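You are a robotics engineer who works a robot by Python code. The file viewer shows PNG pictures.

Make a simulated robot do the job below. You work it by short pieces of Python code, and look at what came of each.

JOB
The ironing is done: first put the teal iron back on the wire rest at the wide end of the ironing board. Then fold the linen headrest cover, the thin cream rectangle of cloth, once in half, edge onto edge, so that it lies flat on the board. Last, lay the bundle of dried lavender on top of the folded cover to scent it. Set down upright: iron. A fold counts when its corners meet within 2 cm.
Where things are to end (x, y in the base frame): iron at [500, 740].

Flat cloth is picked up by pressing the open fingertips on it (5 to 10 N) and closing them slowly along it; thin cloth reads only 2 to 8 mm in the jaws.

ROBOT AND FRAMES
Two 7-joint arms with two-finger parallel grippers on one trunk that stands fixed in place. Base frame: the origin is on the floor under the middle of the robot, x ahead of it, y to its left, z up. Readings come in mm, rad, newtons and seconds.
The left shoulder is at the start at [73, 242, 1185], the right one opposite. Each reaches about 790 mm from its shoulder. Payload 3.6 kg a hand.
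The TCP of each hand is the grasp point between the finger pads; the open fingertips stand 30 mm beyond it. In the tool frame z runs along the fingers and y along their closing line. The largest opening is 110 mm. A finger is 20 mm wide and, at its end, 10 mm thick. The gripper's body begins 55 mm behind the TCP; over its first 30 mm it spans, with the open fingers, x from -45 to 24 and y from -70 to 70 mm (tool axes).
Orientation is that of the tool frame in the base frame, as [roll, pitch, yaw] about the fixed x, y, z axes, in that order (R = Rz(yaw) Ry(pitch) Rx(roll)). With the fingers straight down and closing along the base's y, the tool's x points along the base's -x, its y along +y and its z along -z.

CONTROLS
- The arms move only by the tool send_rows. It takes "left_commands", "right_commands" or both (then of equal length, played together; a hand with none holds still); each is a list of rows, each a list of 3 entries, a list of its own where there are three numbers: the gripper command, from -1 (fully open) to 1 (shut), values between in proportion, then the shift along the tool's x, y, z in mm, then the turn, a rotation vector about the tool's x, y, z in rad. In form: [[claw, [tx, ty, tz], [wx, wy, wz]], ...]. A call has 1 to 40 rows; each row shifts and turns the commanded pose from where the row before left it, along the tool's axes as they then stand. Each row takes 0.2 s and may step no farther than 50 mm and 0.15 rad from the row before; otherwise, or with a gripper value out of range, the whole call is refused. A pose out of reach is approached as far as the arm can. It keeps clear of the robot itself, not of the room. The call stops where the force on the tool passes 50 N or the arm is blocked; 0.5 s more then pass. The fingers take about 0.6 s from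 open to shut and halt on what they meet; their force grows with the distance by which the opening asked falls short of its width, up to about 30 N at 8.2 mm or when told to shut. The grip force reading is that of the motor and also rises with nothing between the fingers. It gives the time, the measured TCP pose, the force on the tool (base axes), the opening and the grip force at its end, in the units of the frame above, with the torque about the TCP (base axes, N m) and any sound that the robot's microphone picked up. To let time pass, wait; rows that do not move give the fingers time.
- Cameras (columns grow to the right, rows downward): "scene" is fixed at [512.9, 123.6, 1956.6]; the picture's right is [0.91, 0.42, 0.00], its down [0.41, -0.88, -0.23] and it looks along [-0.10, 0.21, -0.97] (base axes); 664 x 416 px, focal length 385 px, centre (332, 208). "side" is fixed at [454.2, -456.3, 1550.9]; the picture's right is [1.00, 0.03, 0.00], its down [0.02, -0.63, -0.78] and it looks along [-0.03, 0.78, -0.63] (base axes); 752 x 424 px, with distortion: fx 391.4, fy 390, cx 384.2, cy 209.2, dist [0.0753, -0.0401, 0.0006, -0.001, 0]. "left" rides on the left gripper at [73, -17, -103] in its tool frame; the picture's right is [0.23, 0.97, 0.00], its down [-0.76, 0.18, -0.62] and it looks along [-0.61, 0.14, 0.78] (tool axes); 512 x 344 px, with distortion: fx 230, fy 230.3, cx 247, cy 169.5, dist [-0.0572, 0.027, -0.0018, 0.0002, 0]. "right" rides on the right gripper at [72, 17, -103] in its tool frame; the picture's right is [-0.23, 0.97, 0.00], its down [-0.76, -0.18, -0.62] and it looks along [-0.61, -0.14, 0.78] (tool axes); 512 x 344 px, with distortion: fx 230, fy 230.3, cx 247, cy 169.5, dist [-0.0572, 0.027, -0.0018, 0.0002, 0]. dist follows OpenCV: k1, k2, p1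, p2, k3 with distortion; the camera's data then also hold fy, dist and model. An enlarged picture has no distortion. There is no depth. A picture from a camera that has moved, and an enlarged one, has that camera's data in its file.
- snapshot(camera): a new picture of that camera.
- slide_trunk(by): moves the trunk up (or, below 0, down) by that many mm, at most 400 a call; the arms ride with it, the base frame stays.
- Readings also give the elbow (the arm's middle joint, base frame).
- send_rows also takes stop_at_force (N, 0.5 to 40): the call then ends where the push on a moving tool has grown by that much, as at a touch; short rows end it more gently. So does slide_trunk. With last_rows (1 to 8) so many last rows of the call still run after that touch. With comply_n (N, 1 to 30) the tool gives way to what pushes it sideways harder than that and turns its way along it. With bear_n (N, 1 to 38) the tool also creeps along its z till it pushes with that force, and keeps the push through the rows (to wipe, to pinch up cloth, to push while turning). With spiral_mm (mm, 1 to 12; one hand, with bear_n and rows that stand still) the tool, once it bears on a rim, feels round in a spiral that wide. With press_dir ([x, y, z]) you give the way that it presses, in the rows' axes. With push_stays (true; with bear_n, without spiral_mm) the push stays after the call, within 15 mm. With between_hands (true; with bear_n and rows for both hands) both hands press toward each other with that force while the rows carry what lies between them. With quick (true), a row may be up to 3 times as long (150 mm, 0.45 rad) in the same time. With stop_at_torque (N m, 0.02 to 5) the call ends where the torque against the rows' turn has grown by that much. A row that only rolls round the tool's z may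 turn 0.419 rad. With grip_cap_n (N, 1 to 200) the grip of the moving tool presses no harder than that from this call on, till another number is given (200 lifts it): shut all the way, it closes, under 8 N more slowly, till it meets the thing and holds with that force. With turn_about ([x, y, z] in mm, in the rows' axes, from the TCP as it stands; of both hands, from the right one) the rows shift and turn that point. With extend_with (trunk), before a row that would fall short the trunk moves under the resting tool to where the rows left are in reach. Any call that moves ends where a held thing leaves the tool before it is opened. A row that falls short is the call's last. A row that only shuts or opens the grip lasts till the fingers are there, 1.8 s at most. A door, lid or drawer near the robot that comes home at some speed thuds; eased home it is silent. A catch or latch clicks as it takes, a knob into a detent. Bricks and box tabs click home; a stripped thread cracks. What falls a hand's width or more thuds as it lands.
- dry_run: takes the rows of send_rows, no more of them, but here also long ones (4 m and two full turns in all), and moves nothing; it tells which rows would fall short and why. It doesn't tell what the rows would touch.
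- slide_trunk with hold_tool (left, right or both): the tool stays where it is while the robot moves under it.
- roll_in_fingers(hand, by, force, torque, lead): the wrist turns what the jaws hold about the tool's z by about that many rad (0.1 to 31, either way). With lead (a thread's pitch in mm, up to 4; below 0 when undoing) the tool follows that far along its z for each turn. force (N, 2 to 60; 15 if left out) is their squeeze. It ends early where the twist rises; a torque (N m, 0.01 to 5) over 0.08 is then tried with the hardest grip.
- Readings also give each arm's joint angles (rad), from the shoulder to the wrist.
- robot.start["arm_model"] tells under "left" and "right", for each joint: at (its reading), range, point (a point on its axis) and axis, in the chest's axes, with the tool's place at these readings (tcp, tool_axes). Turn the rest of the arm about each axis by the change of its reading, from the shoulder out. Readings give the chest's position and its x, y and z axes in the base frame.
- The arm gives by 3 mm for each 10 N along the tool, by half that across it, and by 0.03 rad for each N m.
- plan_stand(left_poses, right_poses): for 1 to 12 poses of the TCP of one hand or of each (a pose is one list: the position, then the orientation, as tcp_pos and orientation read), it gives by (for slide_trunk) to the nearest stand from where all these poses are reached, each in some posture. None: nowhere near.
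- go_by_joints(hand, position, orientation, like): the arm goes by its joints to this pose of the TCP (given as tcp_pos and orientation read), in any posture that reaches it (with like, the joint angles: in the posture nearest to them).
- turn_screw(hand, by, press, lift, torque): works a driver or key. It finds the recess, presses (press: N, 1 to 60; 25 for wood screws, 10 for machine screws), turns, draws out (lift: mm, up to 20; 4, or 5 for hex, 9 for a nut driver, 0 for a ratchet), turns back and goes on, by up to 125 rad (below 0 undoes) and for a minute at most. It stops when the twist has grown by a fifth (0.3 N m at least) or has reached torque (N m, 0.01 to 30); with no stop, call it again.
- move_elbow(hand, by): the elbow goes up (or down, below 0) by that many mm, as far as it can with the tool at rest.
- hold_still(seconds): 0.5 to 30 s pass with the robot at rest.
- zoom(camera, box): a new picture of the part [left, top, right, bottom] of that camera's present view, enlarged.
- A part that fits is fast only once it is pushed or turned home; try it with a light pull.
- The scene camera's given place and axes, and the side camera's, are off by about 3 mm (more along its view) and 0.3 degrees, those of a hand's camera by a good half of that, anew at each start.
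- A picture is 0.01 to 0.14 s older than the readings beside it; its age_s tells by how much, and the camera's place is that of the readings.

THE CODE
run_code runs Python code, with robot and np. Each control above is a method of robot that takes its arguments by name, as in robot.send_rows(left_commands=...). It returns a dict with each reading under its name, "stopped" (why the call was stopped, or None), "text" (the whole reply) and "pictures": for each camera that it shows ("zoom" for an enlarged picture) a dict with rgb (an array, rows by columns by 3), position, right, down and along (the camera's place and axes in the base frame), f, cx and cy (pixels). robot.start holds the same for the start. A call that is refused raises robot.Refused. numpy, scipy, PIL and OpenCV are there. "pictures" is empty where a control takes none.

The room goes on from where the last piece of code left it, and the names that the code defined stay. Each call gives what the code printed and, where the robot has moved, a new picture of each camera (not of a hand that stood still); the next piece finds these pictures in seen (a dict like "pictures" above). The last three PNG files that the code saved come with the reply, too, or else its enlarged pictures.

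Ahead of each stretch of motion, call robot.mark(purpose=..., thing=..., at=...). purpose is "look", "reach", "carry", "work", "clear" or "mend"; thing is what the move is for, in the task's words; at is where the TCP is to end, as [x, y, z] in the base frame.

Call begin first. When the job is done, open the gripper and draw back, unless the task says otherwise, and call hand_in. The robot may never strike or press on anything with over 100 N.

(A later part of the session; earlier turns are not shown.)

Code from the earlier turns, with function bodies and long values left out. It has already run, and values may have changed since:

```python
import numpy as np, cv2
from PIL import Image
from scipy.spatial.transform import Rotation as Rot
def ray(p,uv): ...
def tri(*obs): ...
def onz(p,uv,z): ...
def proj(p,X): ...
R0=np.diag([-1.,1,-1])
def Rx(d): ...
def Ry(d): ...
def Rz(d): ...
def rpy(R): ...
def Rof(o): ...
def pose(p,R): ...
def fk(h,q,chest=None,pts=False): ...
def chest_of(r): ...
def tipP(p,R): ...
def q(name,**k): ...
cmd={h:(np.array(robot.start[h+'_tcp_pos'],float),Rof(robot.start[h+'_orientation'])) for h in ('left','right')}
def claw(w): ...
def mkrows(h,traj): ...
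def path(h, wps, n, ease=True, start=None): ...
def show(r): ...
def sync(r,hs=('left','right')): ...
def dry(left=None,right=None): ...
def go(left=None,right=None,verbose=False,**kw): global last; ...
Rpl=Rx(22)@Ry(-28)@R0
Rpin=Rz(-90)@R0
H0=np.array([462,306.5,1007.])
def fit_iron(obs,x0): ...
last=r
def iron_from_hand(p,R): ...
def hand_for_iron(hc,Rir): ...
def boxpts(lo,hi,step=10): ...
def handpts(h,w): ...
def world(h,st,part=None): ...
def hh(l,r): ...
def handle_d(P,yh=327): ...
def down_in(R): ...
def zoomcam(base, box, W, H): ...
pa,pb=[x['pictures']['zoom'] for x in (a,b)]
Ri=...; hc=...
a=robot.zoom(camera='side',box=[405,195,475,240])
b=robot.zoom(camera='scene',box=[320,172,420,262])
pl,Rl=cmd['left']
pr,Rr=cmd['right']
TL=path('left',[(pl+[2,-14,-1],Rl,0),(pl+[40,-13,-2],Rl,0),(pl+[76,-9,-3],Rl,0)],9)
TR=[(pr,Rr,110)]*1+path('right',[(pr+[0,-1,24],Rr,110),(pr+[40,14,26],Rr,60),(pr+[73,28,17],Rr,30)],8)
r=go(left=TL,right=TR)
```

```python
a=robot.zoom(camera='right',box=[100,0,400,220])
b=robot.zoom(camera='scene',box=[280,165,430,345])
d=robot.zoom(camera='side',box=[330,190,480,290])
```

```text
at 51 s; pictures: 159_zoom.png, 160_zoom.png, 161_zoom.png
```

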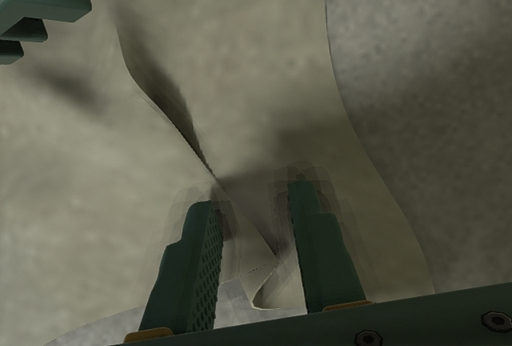

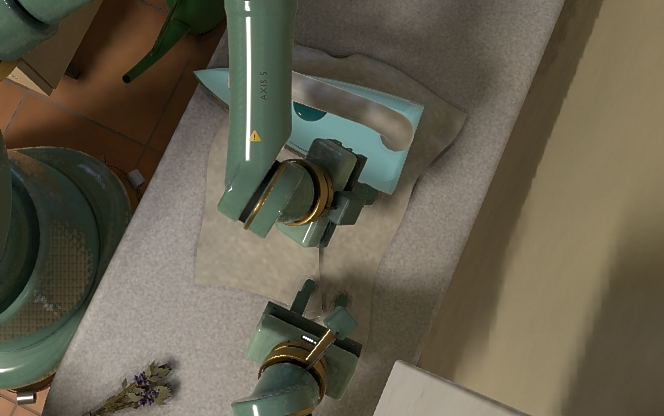

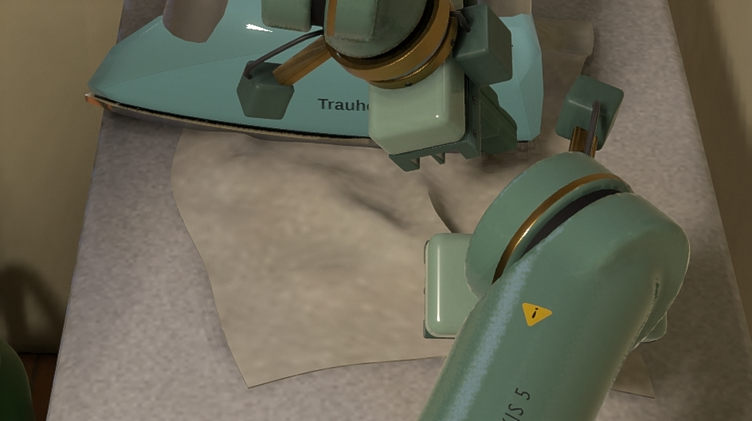

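```python
pr,Rr=cmd['right']
r=go(right=[(pr,Rr,w) for w in (30,24,18,12,6,0,0)],bear_n=8,press_dir=down_in(Rr))
pr,Rr=cmd['right']
r=go(right=[(pr,Rr,0)]*4,bear_n=24,press_dir=down_in(Rr),push_stays=True)
sync(r)
pl,Rl=cmd['left']
print('tip',pl+30*Rl[:,2])
robot.mark(purpose='mend',thing='teal iron (push its heel off the held cloth)',at=[float(x) for x in pl+[-4,60,0]])
r=go(left=path('left',[(pl+[-4,60,0],Rl,0)],30,ease=False),stop_at_force=40)
```

```text
stopped: None t 57.3
left [546.2, 281.6, 923.9] [2.717, 0.466, 2.935] F [0.1, -2.8, 3.0] T [0.0, 0.02, 0.02] open 0.2 grip 23.6 elbow [315.2, 453.6, 1180.6] q [-0.801, 2.323, 0.92, 2.119, 1.6, -1.606, 1.719]
right [560.1, 146.7, 912.3] [-3.141, -0.667, 1.571] F [-1.0, 1.7, 7.4] T [0.13, 0.1, 0.01] open 8.2 grip 7.4 elbow [420.8, -222.0, 1054.0] q [1.723, 0.037, -1.499, 1.206, -1.705, 1.168, -0.815]
chest [88.1, 0.1, 1089.8] [[0.9688, 0.0, -0.2477], [0.0, 1.0, 0.0002], [0.2477, -0.0002, 0.9688]] [-204.0, 559.0]
stopped: None t 58.3
left [546.0, 281.5, 923.9] [2.717, 0.467, 2.932] F [2.3, -1.9, 0.7] T [-0.01, -0.03, -0.08] open 0.2 grip 23.4 elbow [316.0, 453.7, 1183.6] q [-0.803, 2.323, 0.92, 2.117, 1.597, -1.604, 1.717]
right [559.9, 146.5, 911.8] [3.141, -0.678, 1.575] F [-0.1, 1.4, 23.7] T [0.3, 0.17, -0.02] open 8.2 grip 7.7 elbow [420.6, -224.9, 1054.7] q [1.716, 0.04, -1.496, 1.208, -1.703, 1.157, -0.817]
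chest [88.8, -0.8, 1090.8] [[0.9691, 0.0001, -0.2467], [0.0001, 1.0, 0.0005], [0.2467, -0.0005, 0.9691]] [-204.0, 559.0]
tip [560.6 291.  899.5]
stopped: None t 64.8
left [543.5, 332.8, 928.6] [2.732, 0.483, 2.926] F [8.2, -30.8, 6.6] T [-0.25, -0.36, -0.12] open 0.2 grip 23.3 elbow [273.5, 495.6, 1163.5] q [-0.784, 2.117, 0.922, 2.136, 1.525, -1.566, 1.532]
right [558.4, 152.5, 910.8] [3.14, -0.709, 1.573] F [-1.9, 23.8, 23.8] T [0.89, 0.15, -0.09] open 8.6 grip 8.8 elbow [420.5, -223.8, 1050.4] q [1.703, 0.037, -1.485, 1.215, -1.705, 1.127, -0.805]
chest [89.6, -1.9, 1089.4] [[0.9686, 0.0002, -0.2486], [0.0003, 1.0, 0.0019], [0.2486, -0.0019, 0.9686]] [-204.0, 559.0]
at 65 s; pictures: scene, right, left, side
```

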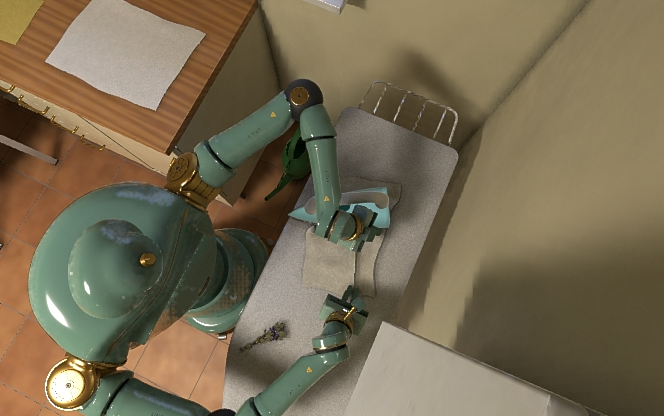

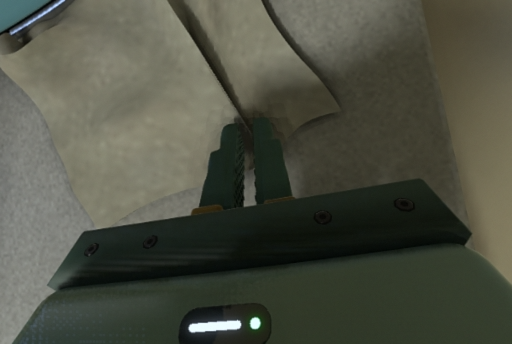

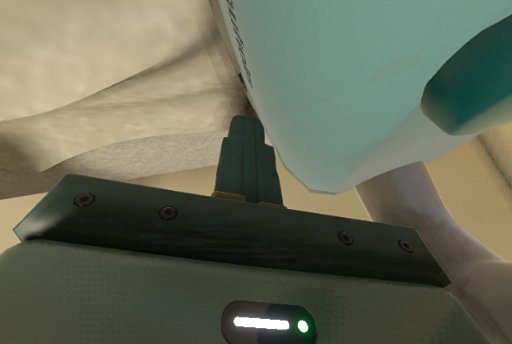

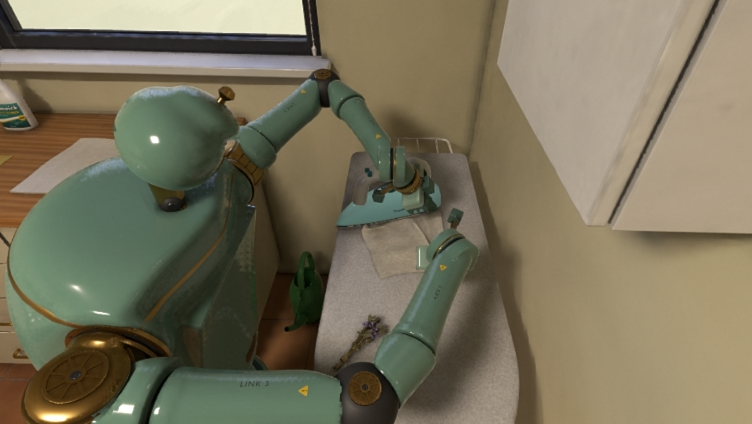

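```python
a=robot.zoom(camera='side',box=[325,165,485,300])
b=robot.zoom(camera='scene',box=[280,165,430,345])
```

```text
at 65 s; pictures: 166_zoom.png, 167_zoom.png
```

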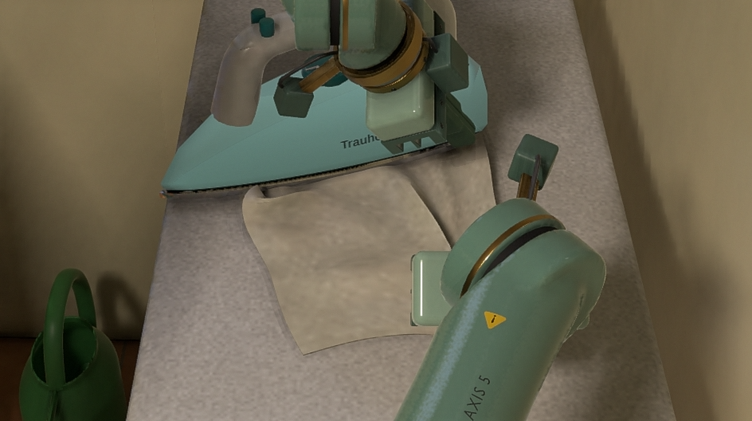

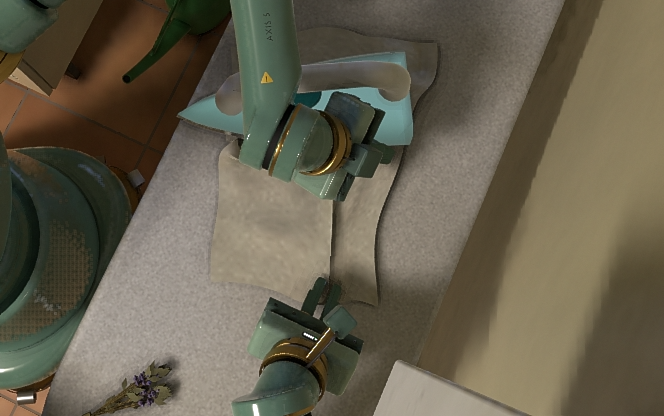

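```python
pa,pb=[x['pictures']['zoom'] for x in (a,b)]
hc,Ri=fit_iron([(pa,'nose',(161,191)),(pa,'b1',(267,20)),(pa,'b2',(258,12)),(pa,'T',(342,145)),(pb,'nose',(178,116)),(pb,'heel',(411,145))],np.r_[462,350,1007,0,0,0.4])
for uv in [(438,42),(436,80),(418,100),(404,150),(380,222),(378,305),(331,28),(305,29),(375,35),(211,282),(219,150)]:
    X=onz(pb,uv,885);print(uv,X,'in iron start frame',H0+Ri.T@(X-hc))
a2=robot.zoom(camera='side',box=[345,205,425,250])
b2=robot.zoom(camera='scene',box=[330,168,415,235])
d2=robot.zoom(camera='right',box=[0,0,130,90])
```

```text
handle [447.9 377.7 999.8] rot deg [-7.2  2.6 30.7] res [2.6 0.2 0.9 4.3 0.9 1.8]
(438, 42) [557.9 506.3 885. ] in iron start frame [627.3 373.9 907.2]
(436, 80) [574.3 459.5 885. ] in iron start frame [617.5 325.7 900.7]
(418, 100) [563.8 426.6 885. ] in iron start frame [591.6 303.1 896.7]
(404, 150) [572.3 361.4 885. ] in iron start frame [565.6 243.3 888. ]
(380, 222) [580.  268.6 885. ] in iron start frame [524.8 160.5 875.7]
(378, 305) [615.9 178.4 885. ] in iron start frame [509.6  65.5 863. ]
(331, 28) [428.1 467.2 885. ] in iron start frame [495.8 407.1 905.4]
(305, 29) [398.7 452.3 885. ] in iron start frame [463.  409.5 904.2]
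(375, 35) [482.2 481.8 885. ] in iron start frame [549.8 391.8 905.9]
(211, 282) [426.2 120.6 885. ] in iron start frame [317.2 113.5 860.3]
(219, 150) [366.7 267.3 885. ] in iron start frame [341.  268.6 881. ]
at 65 s; pictures: 168_zoom.png, 169_zoom.png, 170_zoom.png
```

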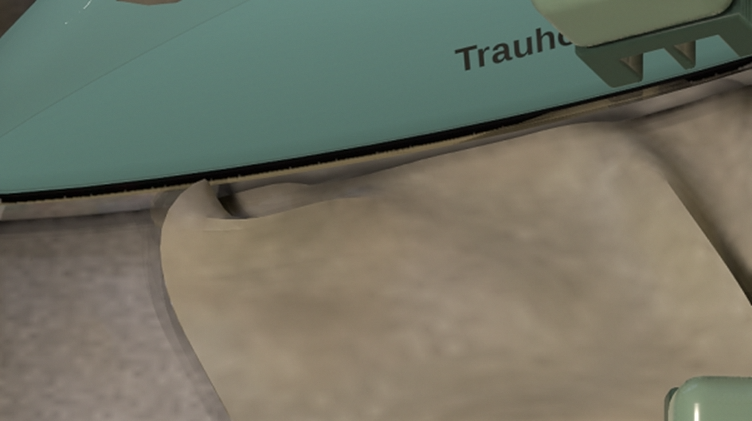

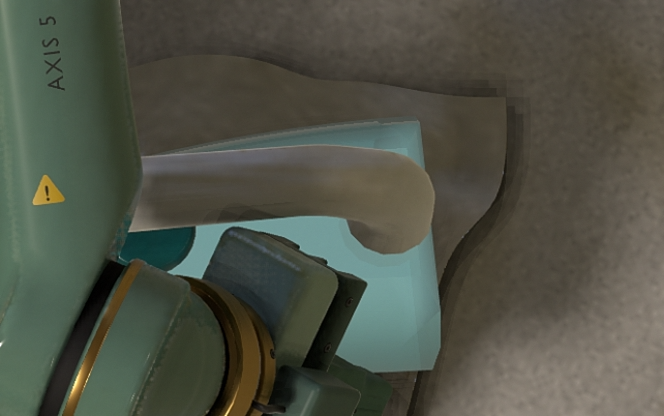

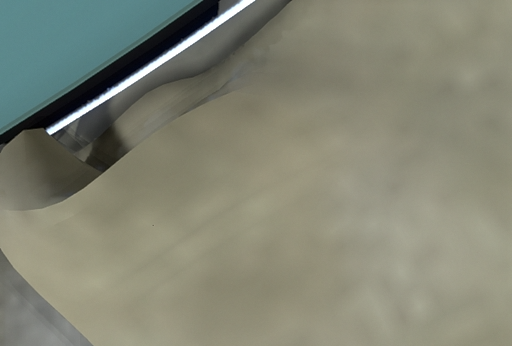

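```python
sync(last)
pl,Rl=cmd['left'];pr,Rr=cmd['right']
TL=path('left',[(pl+[6,-26,0],Rl,0)],6)
TL+=path('left',[(pl+[6,-32,45],Rl,0),(pl+[-10,-32,125],Rl,40)],8,start=TL[-1])
TR=[(pr,Rr,0)]*4+[(pr+[0,0,8],Rr,0),(pr+[0,0,14],Rr,30),(pr+[0,0,24],Rr,45)]
TR+=path('right',[(pr+[-10,-15,55],Rr,50),(pr+[-50,-50,85],Rr,50)],7,start=TR[-1])
for l,r_ in zip(TL,TR): print(l[0],r_[0],round(hh(l,r_)))
dry(left=TL,right=TR)
robot.mark(purpose='clear',thing='teal iron and cloth',at=[float(x) for x in TL[-1][0]])
r=go(left=TL,right=TR);sync(r)
```

```text
[544.1 330.2 928.6] [558.4 152.5 910.8] 82
[545.2 325.5 928.6] [558.4 152.5 910.8] 78
[546.5 319.8 928.6] [558.4 152.5 910.8] 72
[547.8 314.1 928.6] [558.4 152.5 910.8] 67
[548.9 309.4 928.6] [558.4 152.5 918.8] 65
[549.5 306.8 928.6] [558.4 152.5 924.8] 62
[549.5 305.2 937.2] [558.4 152.5 934.8] 58
[549.5 302.7 951.6] [557.  149.5 942.7] 61
[549.5 300.8 970.4] [553.4 144.  955. ] 60
[548.5 300.8 991.4] [547.2 136.  967.8] 64
[ 545.1  300.8 1012.4] [537.7 126.2 979.2] 71
[ 540.5  300.8 1031. ] [526.  116.2 988.1] 79
[ 536.2  300.8 1045.1] [515.3 107.7 993.4] 84
[ 533.5  300.8 1053.6] [508.4 102.5 995.8] 88
every row is in reach
stopped: None t 68.2
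left [535.6, 309.8, 1048.0] [2.722, 0.468, 2.933] F [-0.6, -0.6, -0.1] T [0.0, -0.02, -0.01] open 40.1 grip 0.1 elbow [262.7, 475.4, 1224.8] q [-0.508, 2.215, 0.995, 2.084, 1.951, -1.772, 1.504]
right [511.3, 100.4, 986.4] [3.139, -0.657, 1.571] F [0.5, -0.5, -0.3] T [-0.03, 0.0, -0.02] open 50.2 grip 0.0 elbow [419.5, -287.3, 1100.6] q [1.859, 0.244, -1.454, 1.59, -1.724, 1.239, -0.593]
chest [90.5, 0.5, 1089.0] [[0.9685, 0.0, -0.249], [0.0, 1.0, -0.0001], [0.249, 0.0001, 0.9685]] [-204.0, 559.0]
at 68 s; pictures: scene, right, left, side
```

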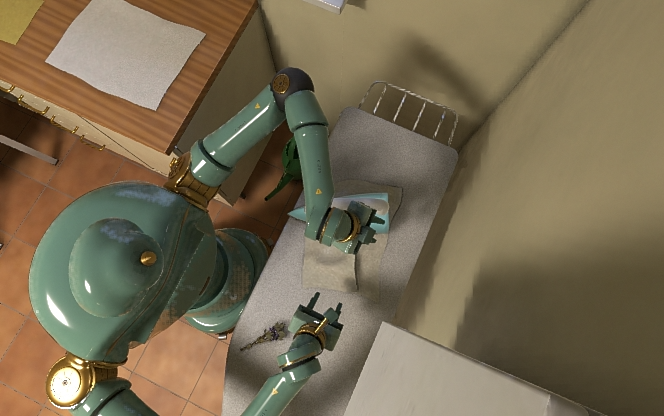

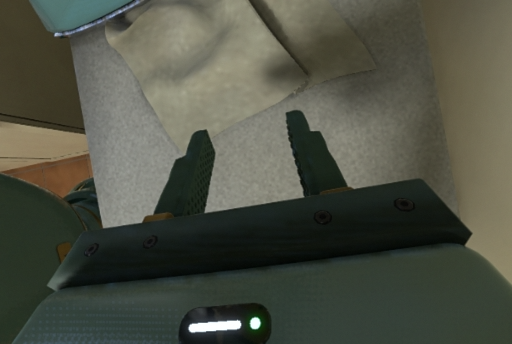

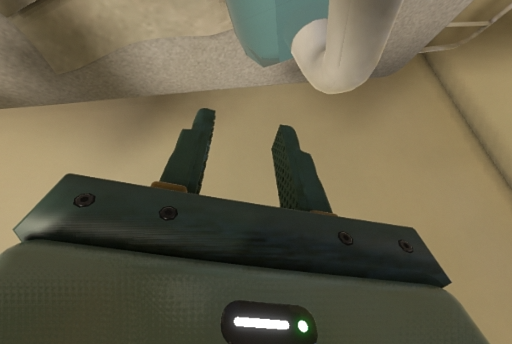

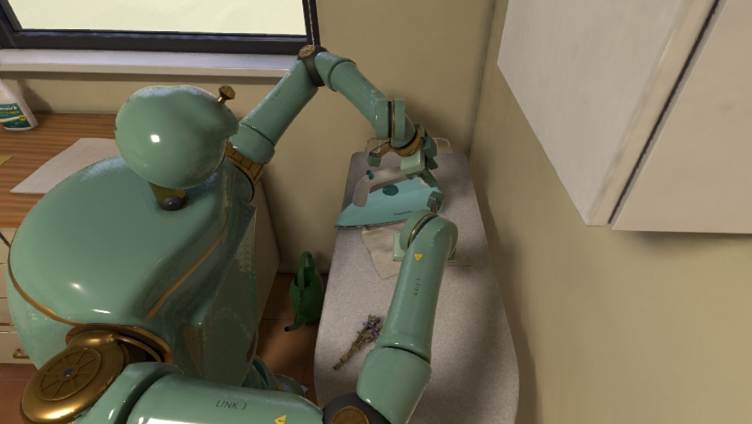

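```python
a=robot.zoom(camera='side',box=[325,150,485,260])
b=robot.zoom(camera='scene',box=[280,165,430,320])
```

```text
at 68 s; pictures: 174_zoom.png, 175_zoom.png
```

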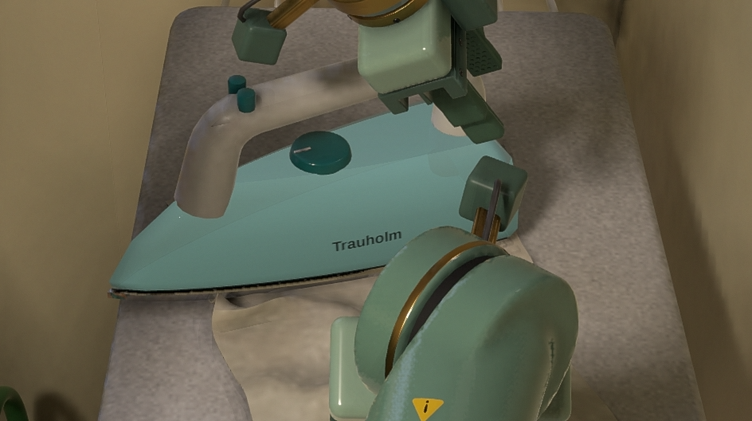

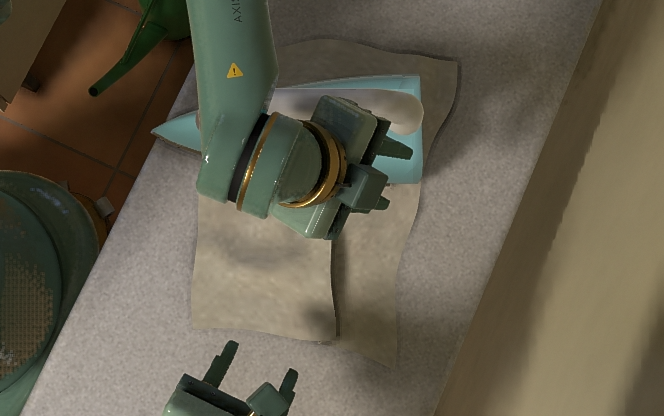

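```python
pa,pb=[x['pictures']['zoom'] for x in (a,b)]
hc,Ri=fit_iron([(pa,'nose',(109,292)),(pa,'b1',(246,92)),(pa,'b2',(236,78)),(pa,'T',(332,245)),(pa,'m',(401,235)),(pa,'dial',(320,147)),(pb,'nose',(151,131)),(pb,'heel',(420,183))],np.r_[462,350,1007,0,0,0.4])
yaw=np.degrees(Rot.from_matrix(Ri).as_euler('xyz'))[2]-3.0   # axis direction in base
print('axis yaw',yaw)
Hg=hc+Ri@np.array([-9,0.5,0]);print(Hg)
Hg[2]=1006
Rg=Rz(yaw)@Rpl
Pg=Hg-5*Rg[:,2]
TL=path('left',[(Pg-62*Rg[:,2]+[10,-5,8],Rg,64),(Pg,Rg,56)],11)+[(Pg,Rg,40),(Pg,Rg,0),(Pg,Rg,0)]
Rv=Rz(55)@Rpl
TL2=path('left',[(Pg+[5,0,40],Rg,0),(np.array([480,340,1150.]),Rv,0)],14,start=TL[-1])
Rlook=Rx(62)@R0
TR2=path('right',[(np.array([480,80,990.]),Rx(50)@Rz(-45)@R0,50),(np.array([440,105,965.]),Rlook,50)],18)
print(max(np.linalg.norm(x[2]) for x in mkrows('right',TR2)),max(np.linalg.norm(x[2]) for x in mkrows('left',TL+TL2)))
dry(left=TL+TL2);dry(right=TR2)
```

```text
handle [452.3 365.1 999.8] rot deg [-4.2  2.2 27.1] res [3.2 1.  1.8 4.  2.9 1.7 1.3 2.8]
axis yaw 24.070187170120377
[ 444.   361.4 1000.1]
0.12323049166751811 0.09033458883479063
every row is in reach
every row is in reach
at 68 s; pictures: scene, side
```

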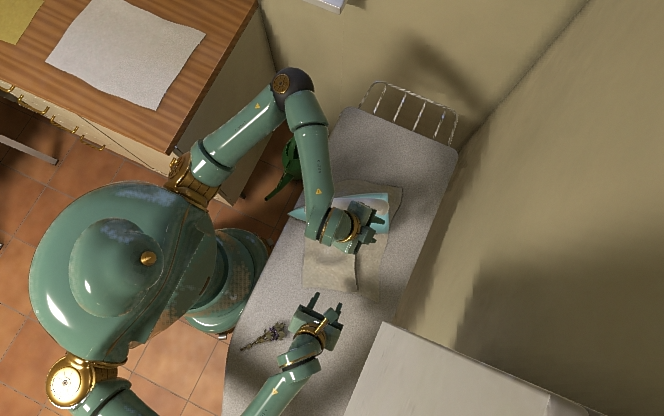

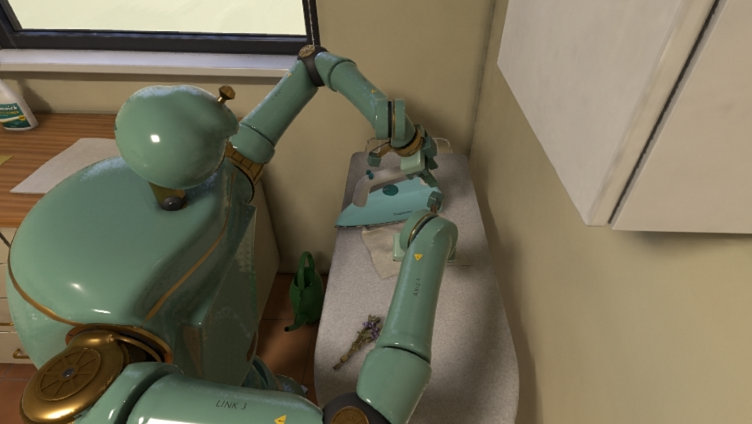

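```python
Hg=np.array([446,358,1005.]);Pg=Hg-5*Rg[:,2]
robot.mark(purpose='mend',thing='teal iron (take it up again)',at=[float(x) for x in Pg])
r=go(left=path('left',[(Pg-56*Rg[:,2]+[0,0,6],Rg,64)],8))
```

```text
stopped: None t 70.5
left [426.5, 326.3, 1060.2] [2.708, 0.449, -2.915] F [-0.8, -1.2, -0.6] T [-0.03, -0.01, 0.01] open 64.3 grip 0.0 elbow [212.3, 463.8, 1277.7] q [-0.143, 2.278, 0.74, 2.32, 2.344, -2.002, 2.103]
right [511.3, 100.7, 986.5] [3.139, -0.657, 1.573] F [-0.2, 0.5, 0.1] T [0.0, 0.0, 0.03] open 50.2 grip 0.0 elbow [419.5, -287.3, 1100.6] q [1.859, 0.243, -1.454, 1.587, -1.723, 1.239, -0.597]
chest [90.3, 0.5, 1088.8] [[0.9685, 0.0, -0.2489], [0.0, 1.0, -0.0001], [0.2489, 0.0001, 0.9685]] [-204.0, 559.0]
at 71 s; pictures: scene, left, side
```

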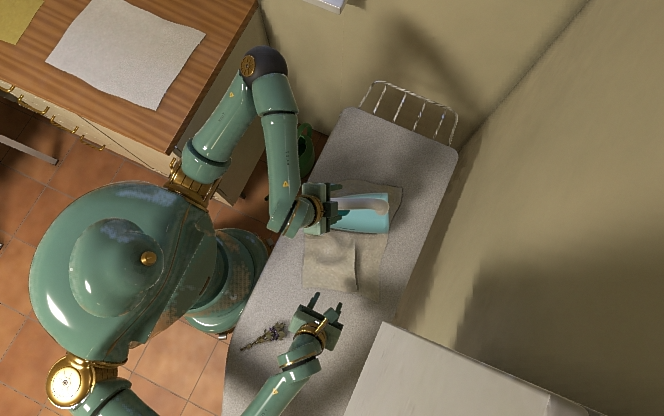

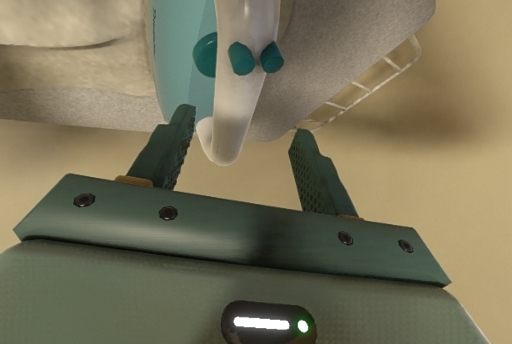

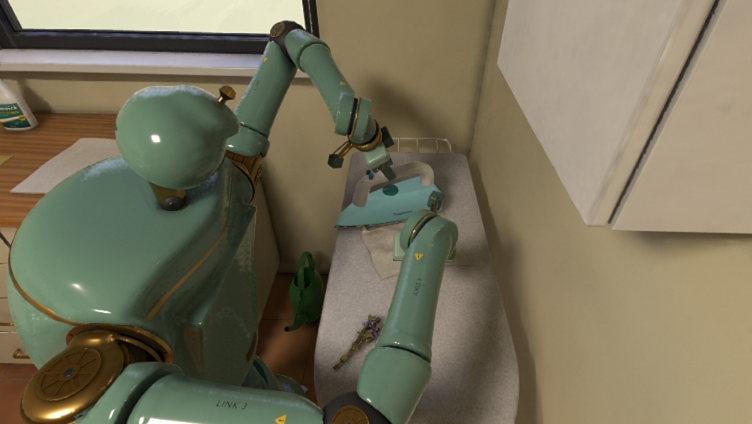

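```python
d=robot.zoom(camera='left',box=[100,0,400,200])
```

```text
at 71 s; pictures: 181_zoom.png
```

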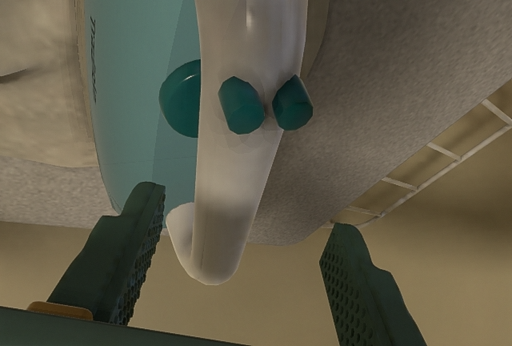

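```python
pd=d['pictures']['zoom']
B1=tri((pd,(246,119)),(pa,(246,92)));B2=tri((pd,(295,116)),(pa,(236,78)));print(B1,B2)
for z in (1003,1006):
    m1=(onz(pd,(199,140),z)+onz(pd,(281,140),z))/2;m2=(onz(pd,(195,200),z)+onz(pd,(263,200),z))/2
    print(m1,m2,np.degrees(np.arctan2(*(m2-m1)[[1,0]])))
print(onz(pb,(151,131),888),onz(pb,(420,183),892),onz(pb,(419,76),925))
```

```text
(array([ 395.8,  314.9, 1029.5]), array([1.4, 1.4])) (array([ 388.8,  327.5, 1031. ]), array([1.8, 1.8]))
[ 422.8  340.5 1003. ] [ 458.7  358.8 1003. ] 26.943997062660628
[ 420.4  337.8 1006. ] [ 455.3  355.5 1006. ] 26.943997062660543
[299.1 286.7 888. ] [579.6 353.1 892. ] [533.3 449.1 925. ]
at 71 s; pictures: none, as the robot has not moved
```

```python
Rg=Rz(25)@Rpl
Hg=np.array([443.5,350,1006.5]);Pg=Hg-4*Rg[:,2]
r=go(left=path('left',[(Pg,Rg,54)],5)+[(Pg,Rg,40),(Pg,Rg,0),(Pg,Rg,0)])
```

```text
stopped: None t 73.0
left [443.1, 348.1, 1011.0] [2.7, 0.442, -2.901] F [-0.4, -2.3, -0.7] T [0.11, 0.09, -0.01] open 29.3 grip 29.6 elbow [230.6, 483.8, 1245.2] q [-0.298, 2.21, 0.702, 2.323, 2.142, -1.963, 2.122]
right [511.2, 100.4, 986.6] [3.139, -0.657, 1.573] F [-0.9, -0.3, 0.7] T [0.0, 0.02, 0.02] open 50.2 grip 0.0 elbow [419.5, -287.3, 1100.6] q [1.859, 0.243, -1.456, 1.587, -1.723, 1.239, -0.597]
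chest [90.1, 0.1, 1090.0] [[0.9687, 0.0, -0.2482], [0.0001, 1.0, 0.0001], [0.2482, -0.0002, 0.9687]] [-204.0, 559.0]
at 73 s; pictures: scene, left, side
```

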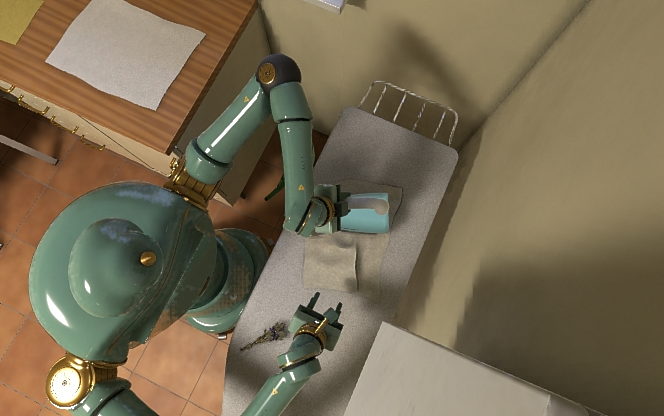

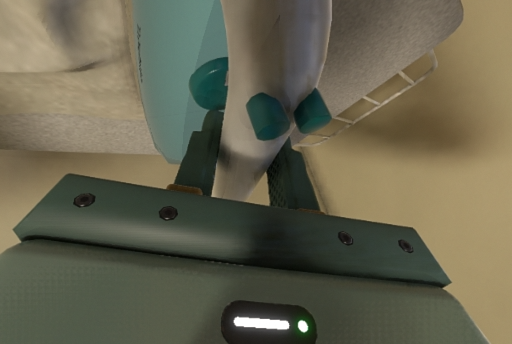

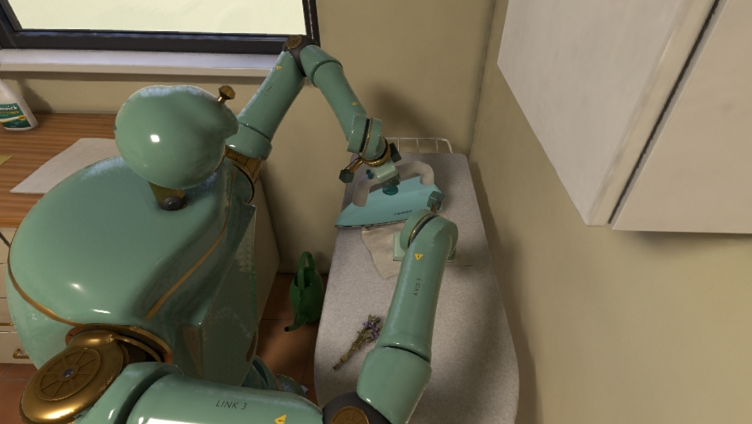

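```python
G4=seen['left']
Rv=Rz(62)@Rpl
TL2=path('left',[(Pg+[3,0,45],Rg,0),(np.array([500,365,1195.]),Rv,0)],18)
Rlook=Rx(62)@R0
TR2=path('right',[(np.array([485,90,990.]),Rx(50)@Rz(-45)@R0,50),(np.array([455,110,965.]),Rlook,50)],18)
r=dry(left=TL2,right=TR2)
if 'every row' in r['text']:
    robot.mark(purpose='look',thing='sole of the teal iron (where the cloth is caught)',at=[500.,365.,1195.])
    r=go(left=TL2,right=TR2)
```

```text
left hand would fall short: row 16, 17, 18 (row 16: joint 2, 5 at its end (1 is at the shoulder); short by 7.0 mm and 0.035 rad; another posture of the arm reaches the last pose; with extend_with the robot looks for a place from which the rows are in reach)
at 73 s; pictures: scene, side
```

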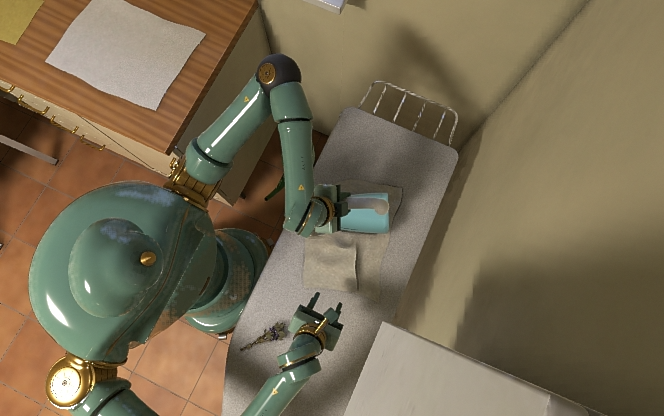

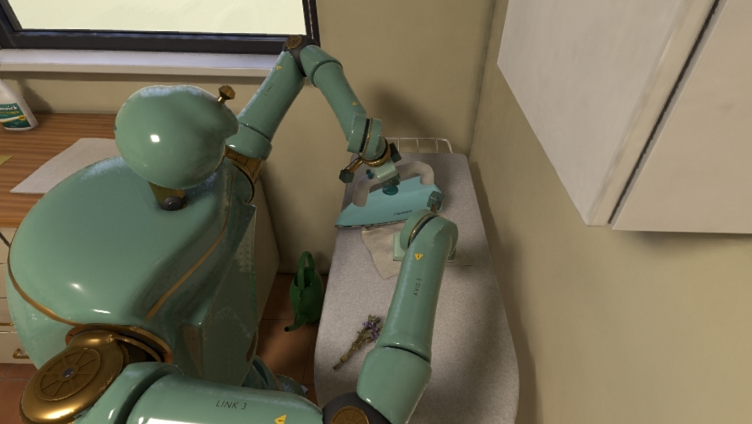

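```python
ok=None
for P,yw in [((510,410,1190),60),((510,430,1185),58),((500,420,1175),55),((500,420,1165),50)]:
    Rv=Rz(yw)@Rpl
    TL2=path('left',[(Pg+[3,0,45],Rg,0),(np.array(P,float),Rv,0)],18)
    r=dry(left=TL2,right=TR2)
    if 'every row' in r['text']: ok=P;break
print(ok)
if ok:
    robot.mark(purpose='look',thing='sole of the teal iron (where the cloth is caught)',at=[float(x) for x in ok])
    r=go(left=TL2,right=TR2)
```

```text
every row is in reach
(510, 410, 1190)
stopped: None t 77.7
left [509.1, 409.0, 1190.2] [2.708, 0.444, -2.291] F [-1.2, 0.7, -11.8] T [0.01, 0.08, -0.01] open 29.3 grip 30.4 elbow [249.4, 398.1, 1321.2] q [-0.204, 2.567, 0.606, 1.436, 2.786, -2.389, 2.175]
right [455.7, 109.1, 964.8] [2.051, -0.005, 3.141] F [0.5, 0.4, 0.0] T [0.0, -0.01, -0.01] open 50.2 grip 0.0 elbow [397.8, -343.3, 1023.5] q [1.597, 0.421, -1.429, 1.92, -1.777, 0.698, -1.915]
chest [88.4, 1.1, 1091.7] [[0.9689, -0.0002, -0.2475], [0.0, 1.0, -0.0008], [0.2475, 0.0008, 0.9689]] [-204.0, 559.0]
at 78 s; pictures: scene, right, left, side
```

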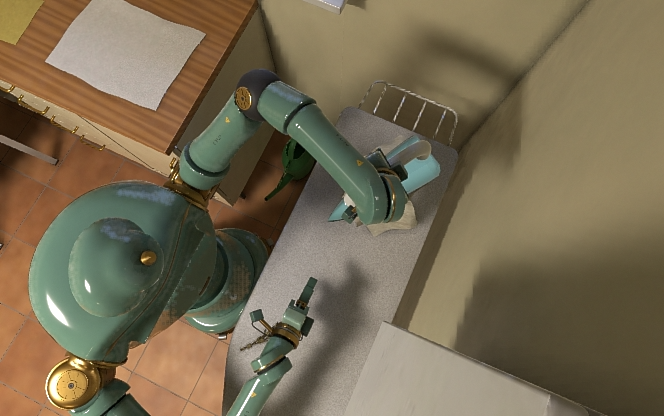

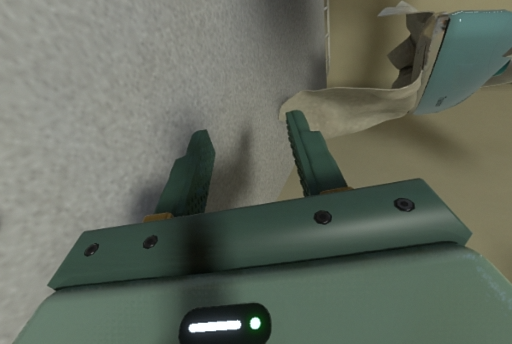

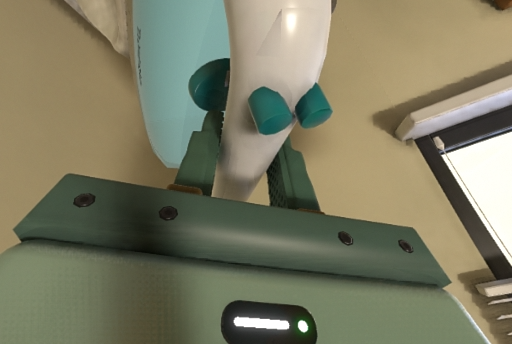

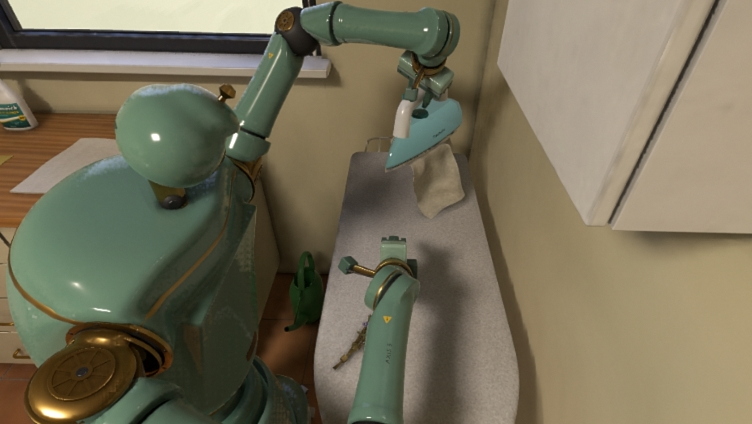

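```python
a=robot.zoom(camera='right',box=[350,0,470,130])
b=robot.zoom(camera='side',box=[380,110,480,225])
c=robot.zoom(camera='right',box=[375,0,465,62])
im=a['pictures']['zoom']['rgb']
Image.fromarray(np.rot90(im,1)).resize((692,1024),Image.LANCZOS).save('u1.png')
Image.fromarray(np.rot90(c['pictures']['zoom']['rgb'],1)).resize((692,1024),Image.LANCZOS).save('u2.png')
Image.fromarray(b['pictures']['zoom']['rgb']).save('u3.png')
```

```text
at 78 s; pictures: u1.png, u2.png, u3.png
```

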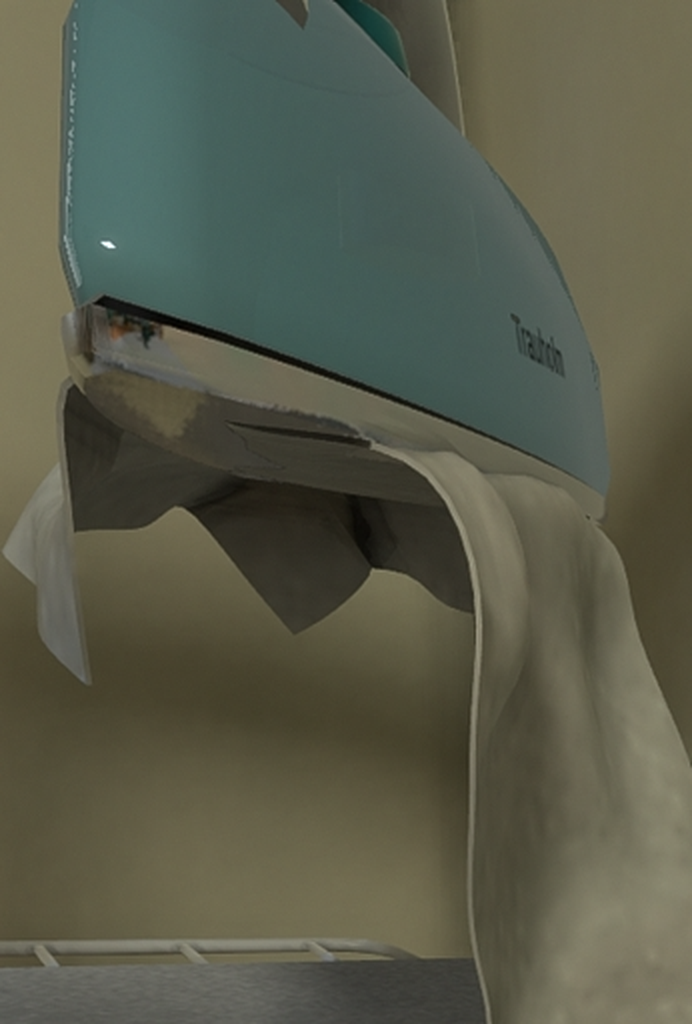

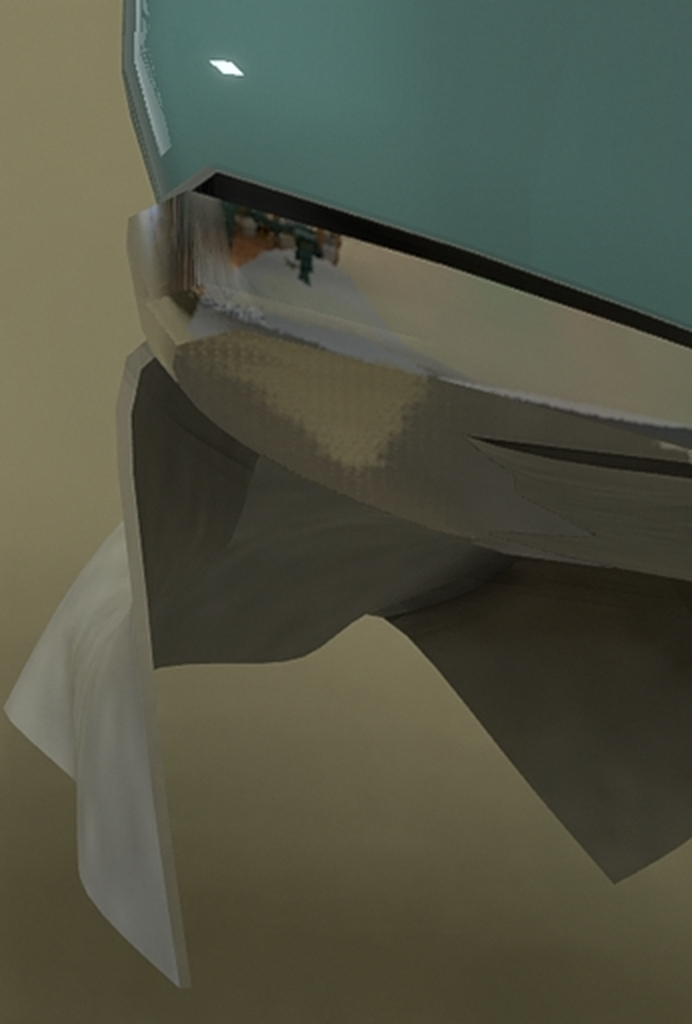

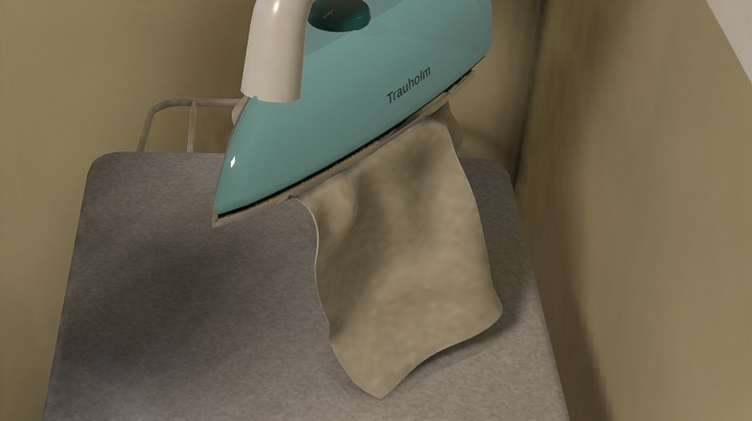

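```python
pa,pb,pc=[x['pictures']['zoom'] for x in (a,b,c)]
print(pa['rgb'].shape)
def unrot(uv,p=pa):
    H,W=p['rgb'].shape[:2];x=uv[0]*H/692;y=uv[1]*W/1024
    return (W-1-y,x)
hc,Ri=fit_iron([(pb,'nose',(213,217)),(pb,'T',(388,96)),(pb,'m',(431,73)),(pa,'nose',unrot((85,308))),(pa,'T',unrot((512,322))),(pa,'m',unrot((565,368))),(pa,'heel',unrot((608,482)))],np.r_[515,420,1186,0,0,1.1])
def on_sole(p,uv,z0=881):
    o,d_=ray(p,uv);o=H0+Ri.T@(o-hc);d_=Ri.T@d_
    return o+d_*(z0-o[2])/d_[2]
def inI(X): return H0+Ri.T@(X-hc)
print('nose bottom',inI(tri((pb,(214,228)),(pa,unrot((85,368))))[0]))
print('front edge at near',inI(tri((pb,(292,198)),(pa,unrot((375,445))))[0]))
print('right end',inI(tri((pb,(440,119)),(pa,unrot((597,522))))[0]))
for uv in [(292,198),(330,178),(370,152),(410,128),(437,117),(472,82)]: print(uv,on_sole(pb,uv,878))
for uv in [(228,424),(285,470),(235,468),(230,480),(350,495),(465,505),(70,383)]: print(uv,on_sole(pa,unrot(uv),880))
```

```text
(346, 512, 3)
handle [ 507.2  427.8 1179.5] rot deg [-7.4  0.3 60.2] res [5.6 4.7 5.2 3.8 3.2 5.  7.9]
nose bottom [302.  316.4 882.7]
front edge at near [352.4 286.6 882.1]
right end [488.  248.2 881.6]
(292, 198) [360.7 294.7 878. ]
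(330, 178) [393.3 284.4 878. ]
(370, 152) [435.3 276.4 878. ]
(410, 128) [476.8 266.7 878. ]
(437, 117) [498.4 256.5 878. ]
(472, 82) [558.8 256.6 878. ]
(228, 424) [330.1 304.2 880. ]
(285, 470) [386.1 308.6 880. ]
(235, 468) [384.8 318.2 880. ]
(230, 480) [404.3 324.7 880. ]
(350, 495) [427.2 303.8 880. ]
(465, 505) [443.3 278.9 880. ]
(70, 383) [297.9 317.2 880. ]
at 78 s; pictures: none, as the robot has not moved
```

```python
Rpin3=Rx(38)@Rpin
TL=path('left',[(np.array([490,315,1192.]),Rz(25)@Rpl,0),(np.array([468,245,1180.]),Rpl,0),(np.array([464,285,1110.]),Rpl,0),(np.array([462,350,1045.]),Rpl,0),(np.array([462,378,1028.]),Rpl,0)],30)
TR=path('right',[(np.array([475,70,985.]),Rx(50)@Rz(-45)@R0,55),(np.array([500,50,985.]),Rpin3,60)],16)
TR+=[TR[-1]]*4
TR+=path('right',[(np.array([500,120,965.]),Rpin3,60)],10,start=TR[-1])
print(min(hh(l,r_) for l,r_ in zip(TL,TR)),max(np.linalg.norm(x[2]) for x in mkrows('right',TR)),max(np.linalg.norm(x[2]) for x in mkrows('left',TL)))
r=dry(left=TL,right=TR)
if 'every row' in r['text']:
    robot.mark(purpose='mend',thing='teal iron with the caught cloth (lay the cloth out to peel it)',at=[462.,378.,1028.])
    r=go(left=TL,right=TR)
```

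```text
120.25278140705365 0.13839819511194384 0.10011699692693753
every row is in reach
stopped: None t 84.4
left [461.4, 376.6, 1029.1] [2.713, 0.442, 2.951] F [0.8, -0.4, -12.4] T [-0.02, 0.0, 0.0] open 29.3 grip 29.7 elbow [198.9, 535.2, 1145.3] q [-0.578, 1.827, 1.168, 2.33, 2.016, -2.086, 1.539]
right [500.2, 120.6, 964.5] [-3.139, -0.671, 1.567] F [0.3, -0.1, -0.3] T [0.02, 0.02, 0.0] open 60.5 grip 0.1 elbow [419.9, -272.3, 1084.3] q [1.813, 0.201, -1.461, 1.599, -1.78, 1.196, -0.529]
chest [90.9, -0.2, 1087.0] [[0.9679, -0.0003, -0.2514], [0.0001, 1.0, -0.0007], [0.2514, 0.0007, 0.9679]] [-204.0, 559.0]
at 85 s; pictures: scene, right, left, side
```

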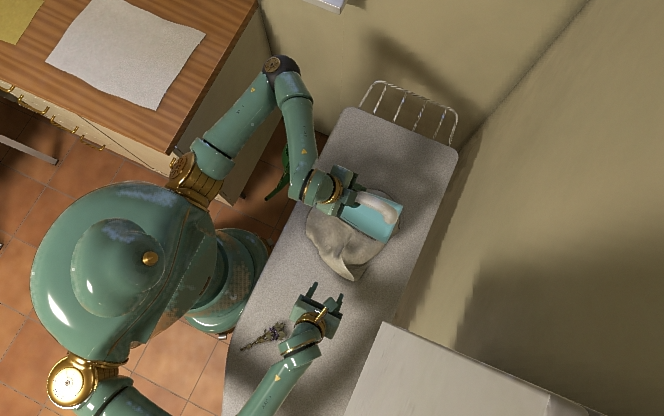

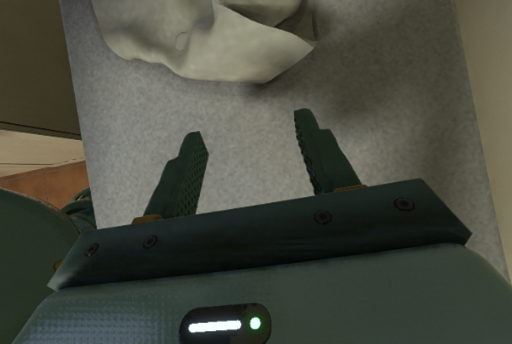

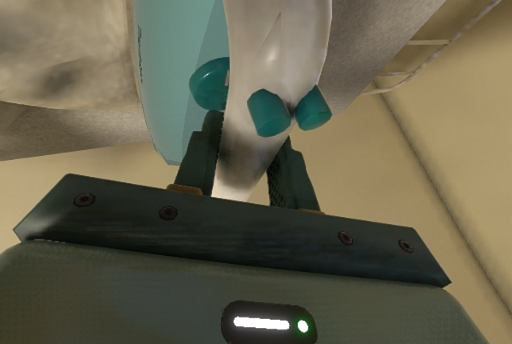

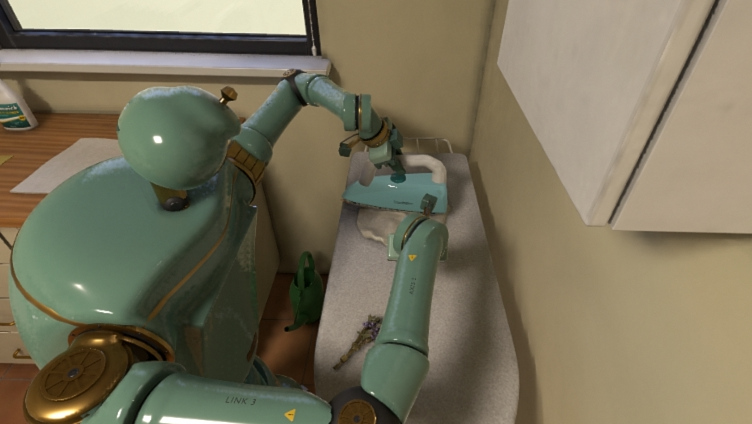

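```python
a=robot.zoom(camera='scene',box=[295,175,415,295])
b=robot.zoom(camera='right',box=[70,0,360,130])
c=robot.zoom(camera='side',box=[335,180,465,265])
```

```text
at 85 s; pictures: 195_zoom.png, 196_zoom.png, 197_zoom.png
```

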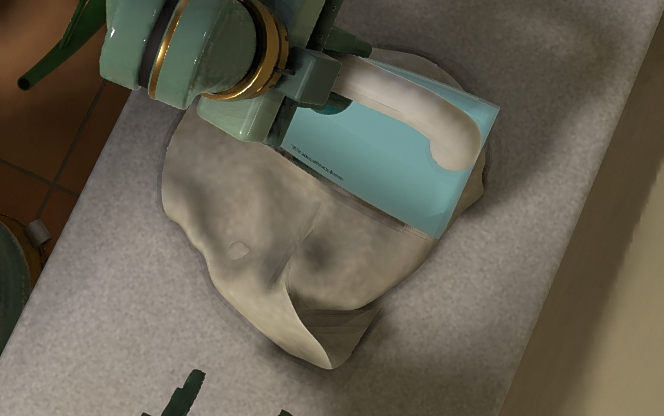

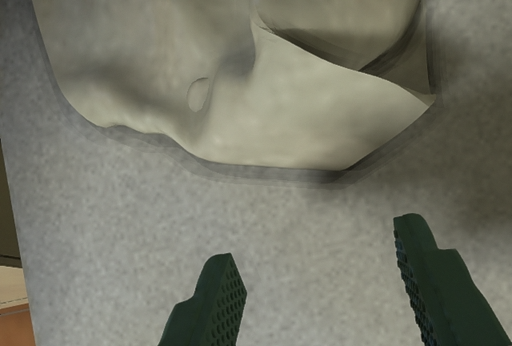

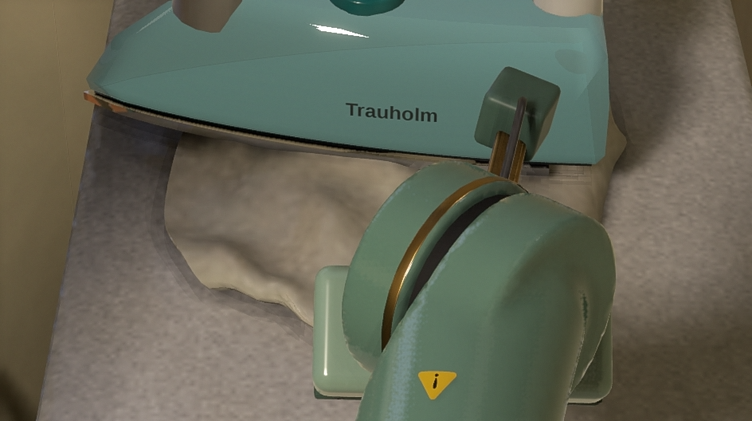

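```python
ok=None
for P in [(480,255,1255),(480,270,1245),(490,280,1230),(490,290,1215)]:
    TL=path('left',[(np.array([468,372,1130.]),Rpl,0),(np.array([P[0],330,P[2]-15.]),Rpl,0),(np.array(P,float),Rpl,0)],16)
    r=dry(left=TL)
    if 'every row' in r['text']: ok=P;break
print(ok)
if ok:
    robot.mark(purpose='mend',thing='teal iron with the caught cloth (let the cloth hang out)',at=[float(x) for x in ok])
    r=go(left=TL)
```

```text
every row is in reach
(480, 255, 1255)
stopped: None t 88.3
left [481.4, 253.1, 1255.0] [2.713, 0.44, 2.949] F [0.5, -0.4, -13.1] T [-0.02, 0.04, 0.02] open 29.3 grip 29.6 elbow [237.0, 410.3, 1315.3] q [-0.232, 2.473, 1.248, 1.721, 2.688, -2.335, 1.63]
right [500.2, 120.5, 964.2] [-3.139, -0.671, 1.567] F [0.4, -0.4, 0.2] T [-0.02, 0.01, -0.02] open 60.5 grip 0.2 elbow [416.1, -273.9, 1084.2] q [1.805, 0.199, -1.464, 1.593, -1.78, 1.19, -0.534]
chest [90.1, 0.2, 1090.9] [[0.9688, -0.0001, -0.2477], [0.0, 1.0, -0.0007], [0.2477, 0.0007, 0.9688]] [-204.0, 559.0]
at 88 s; pictures: scene, left, side
```

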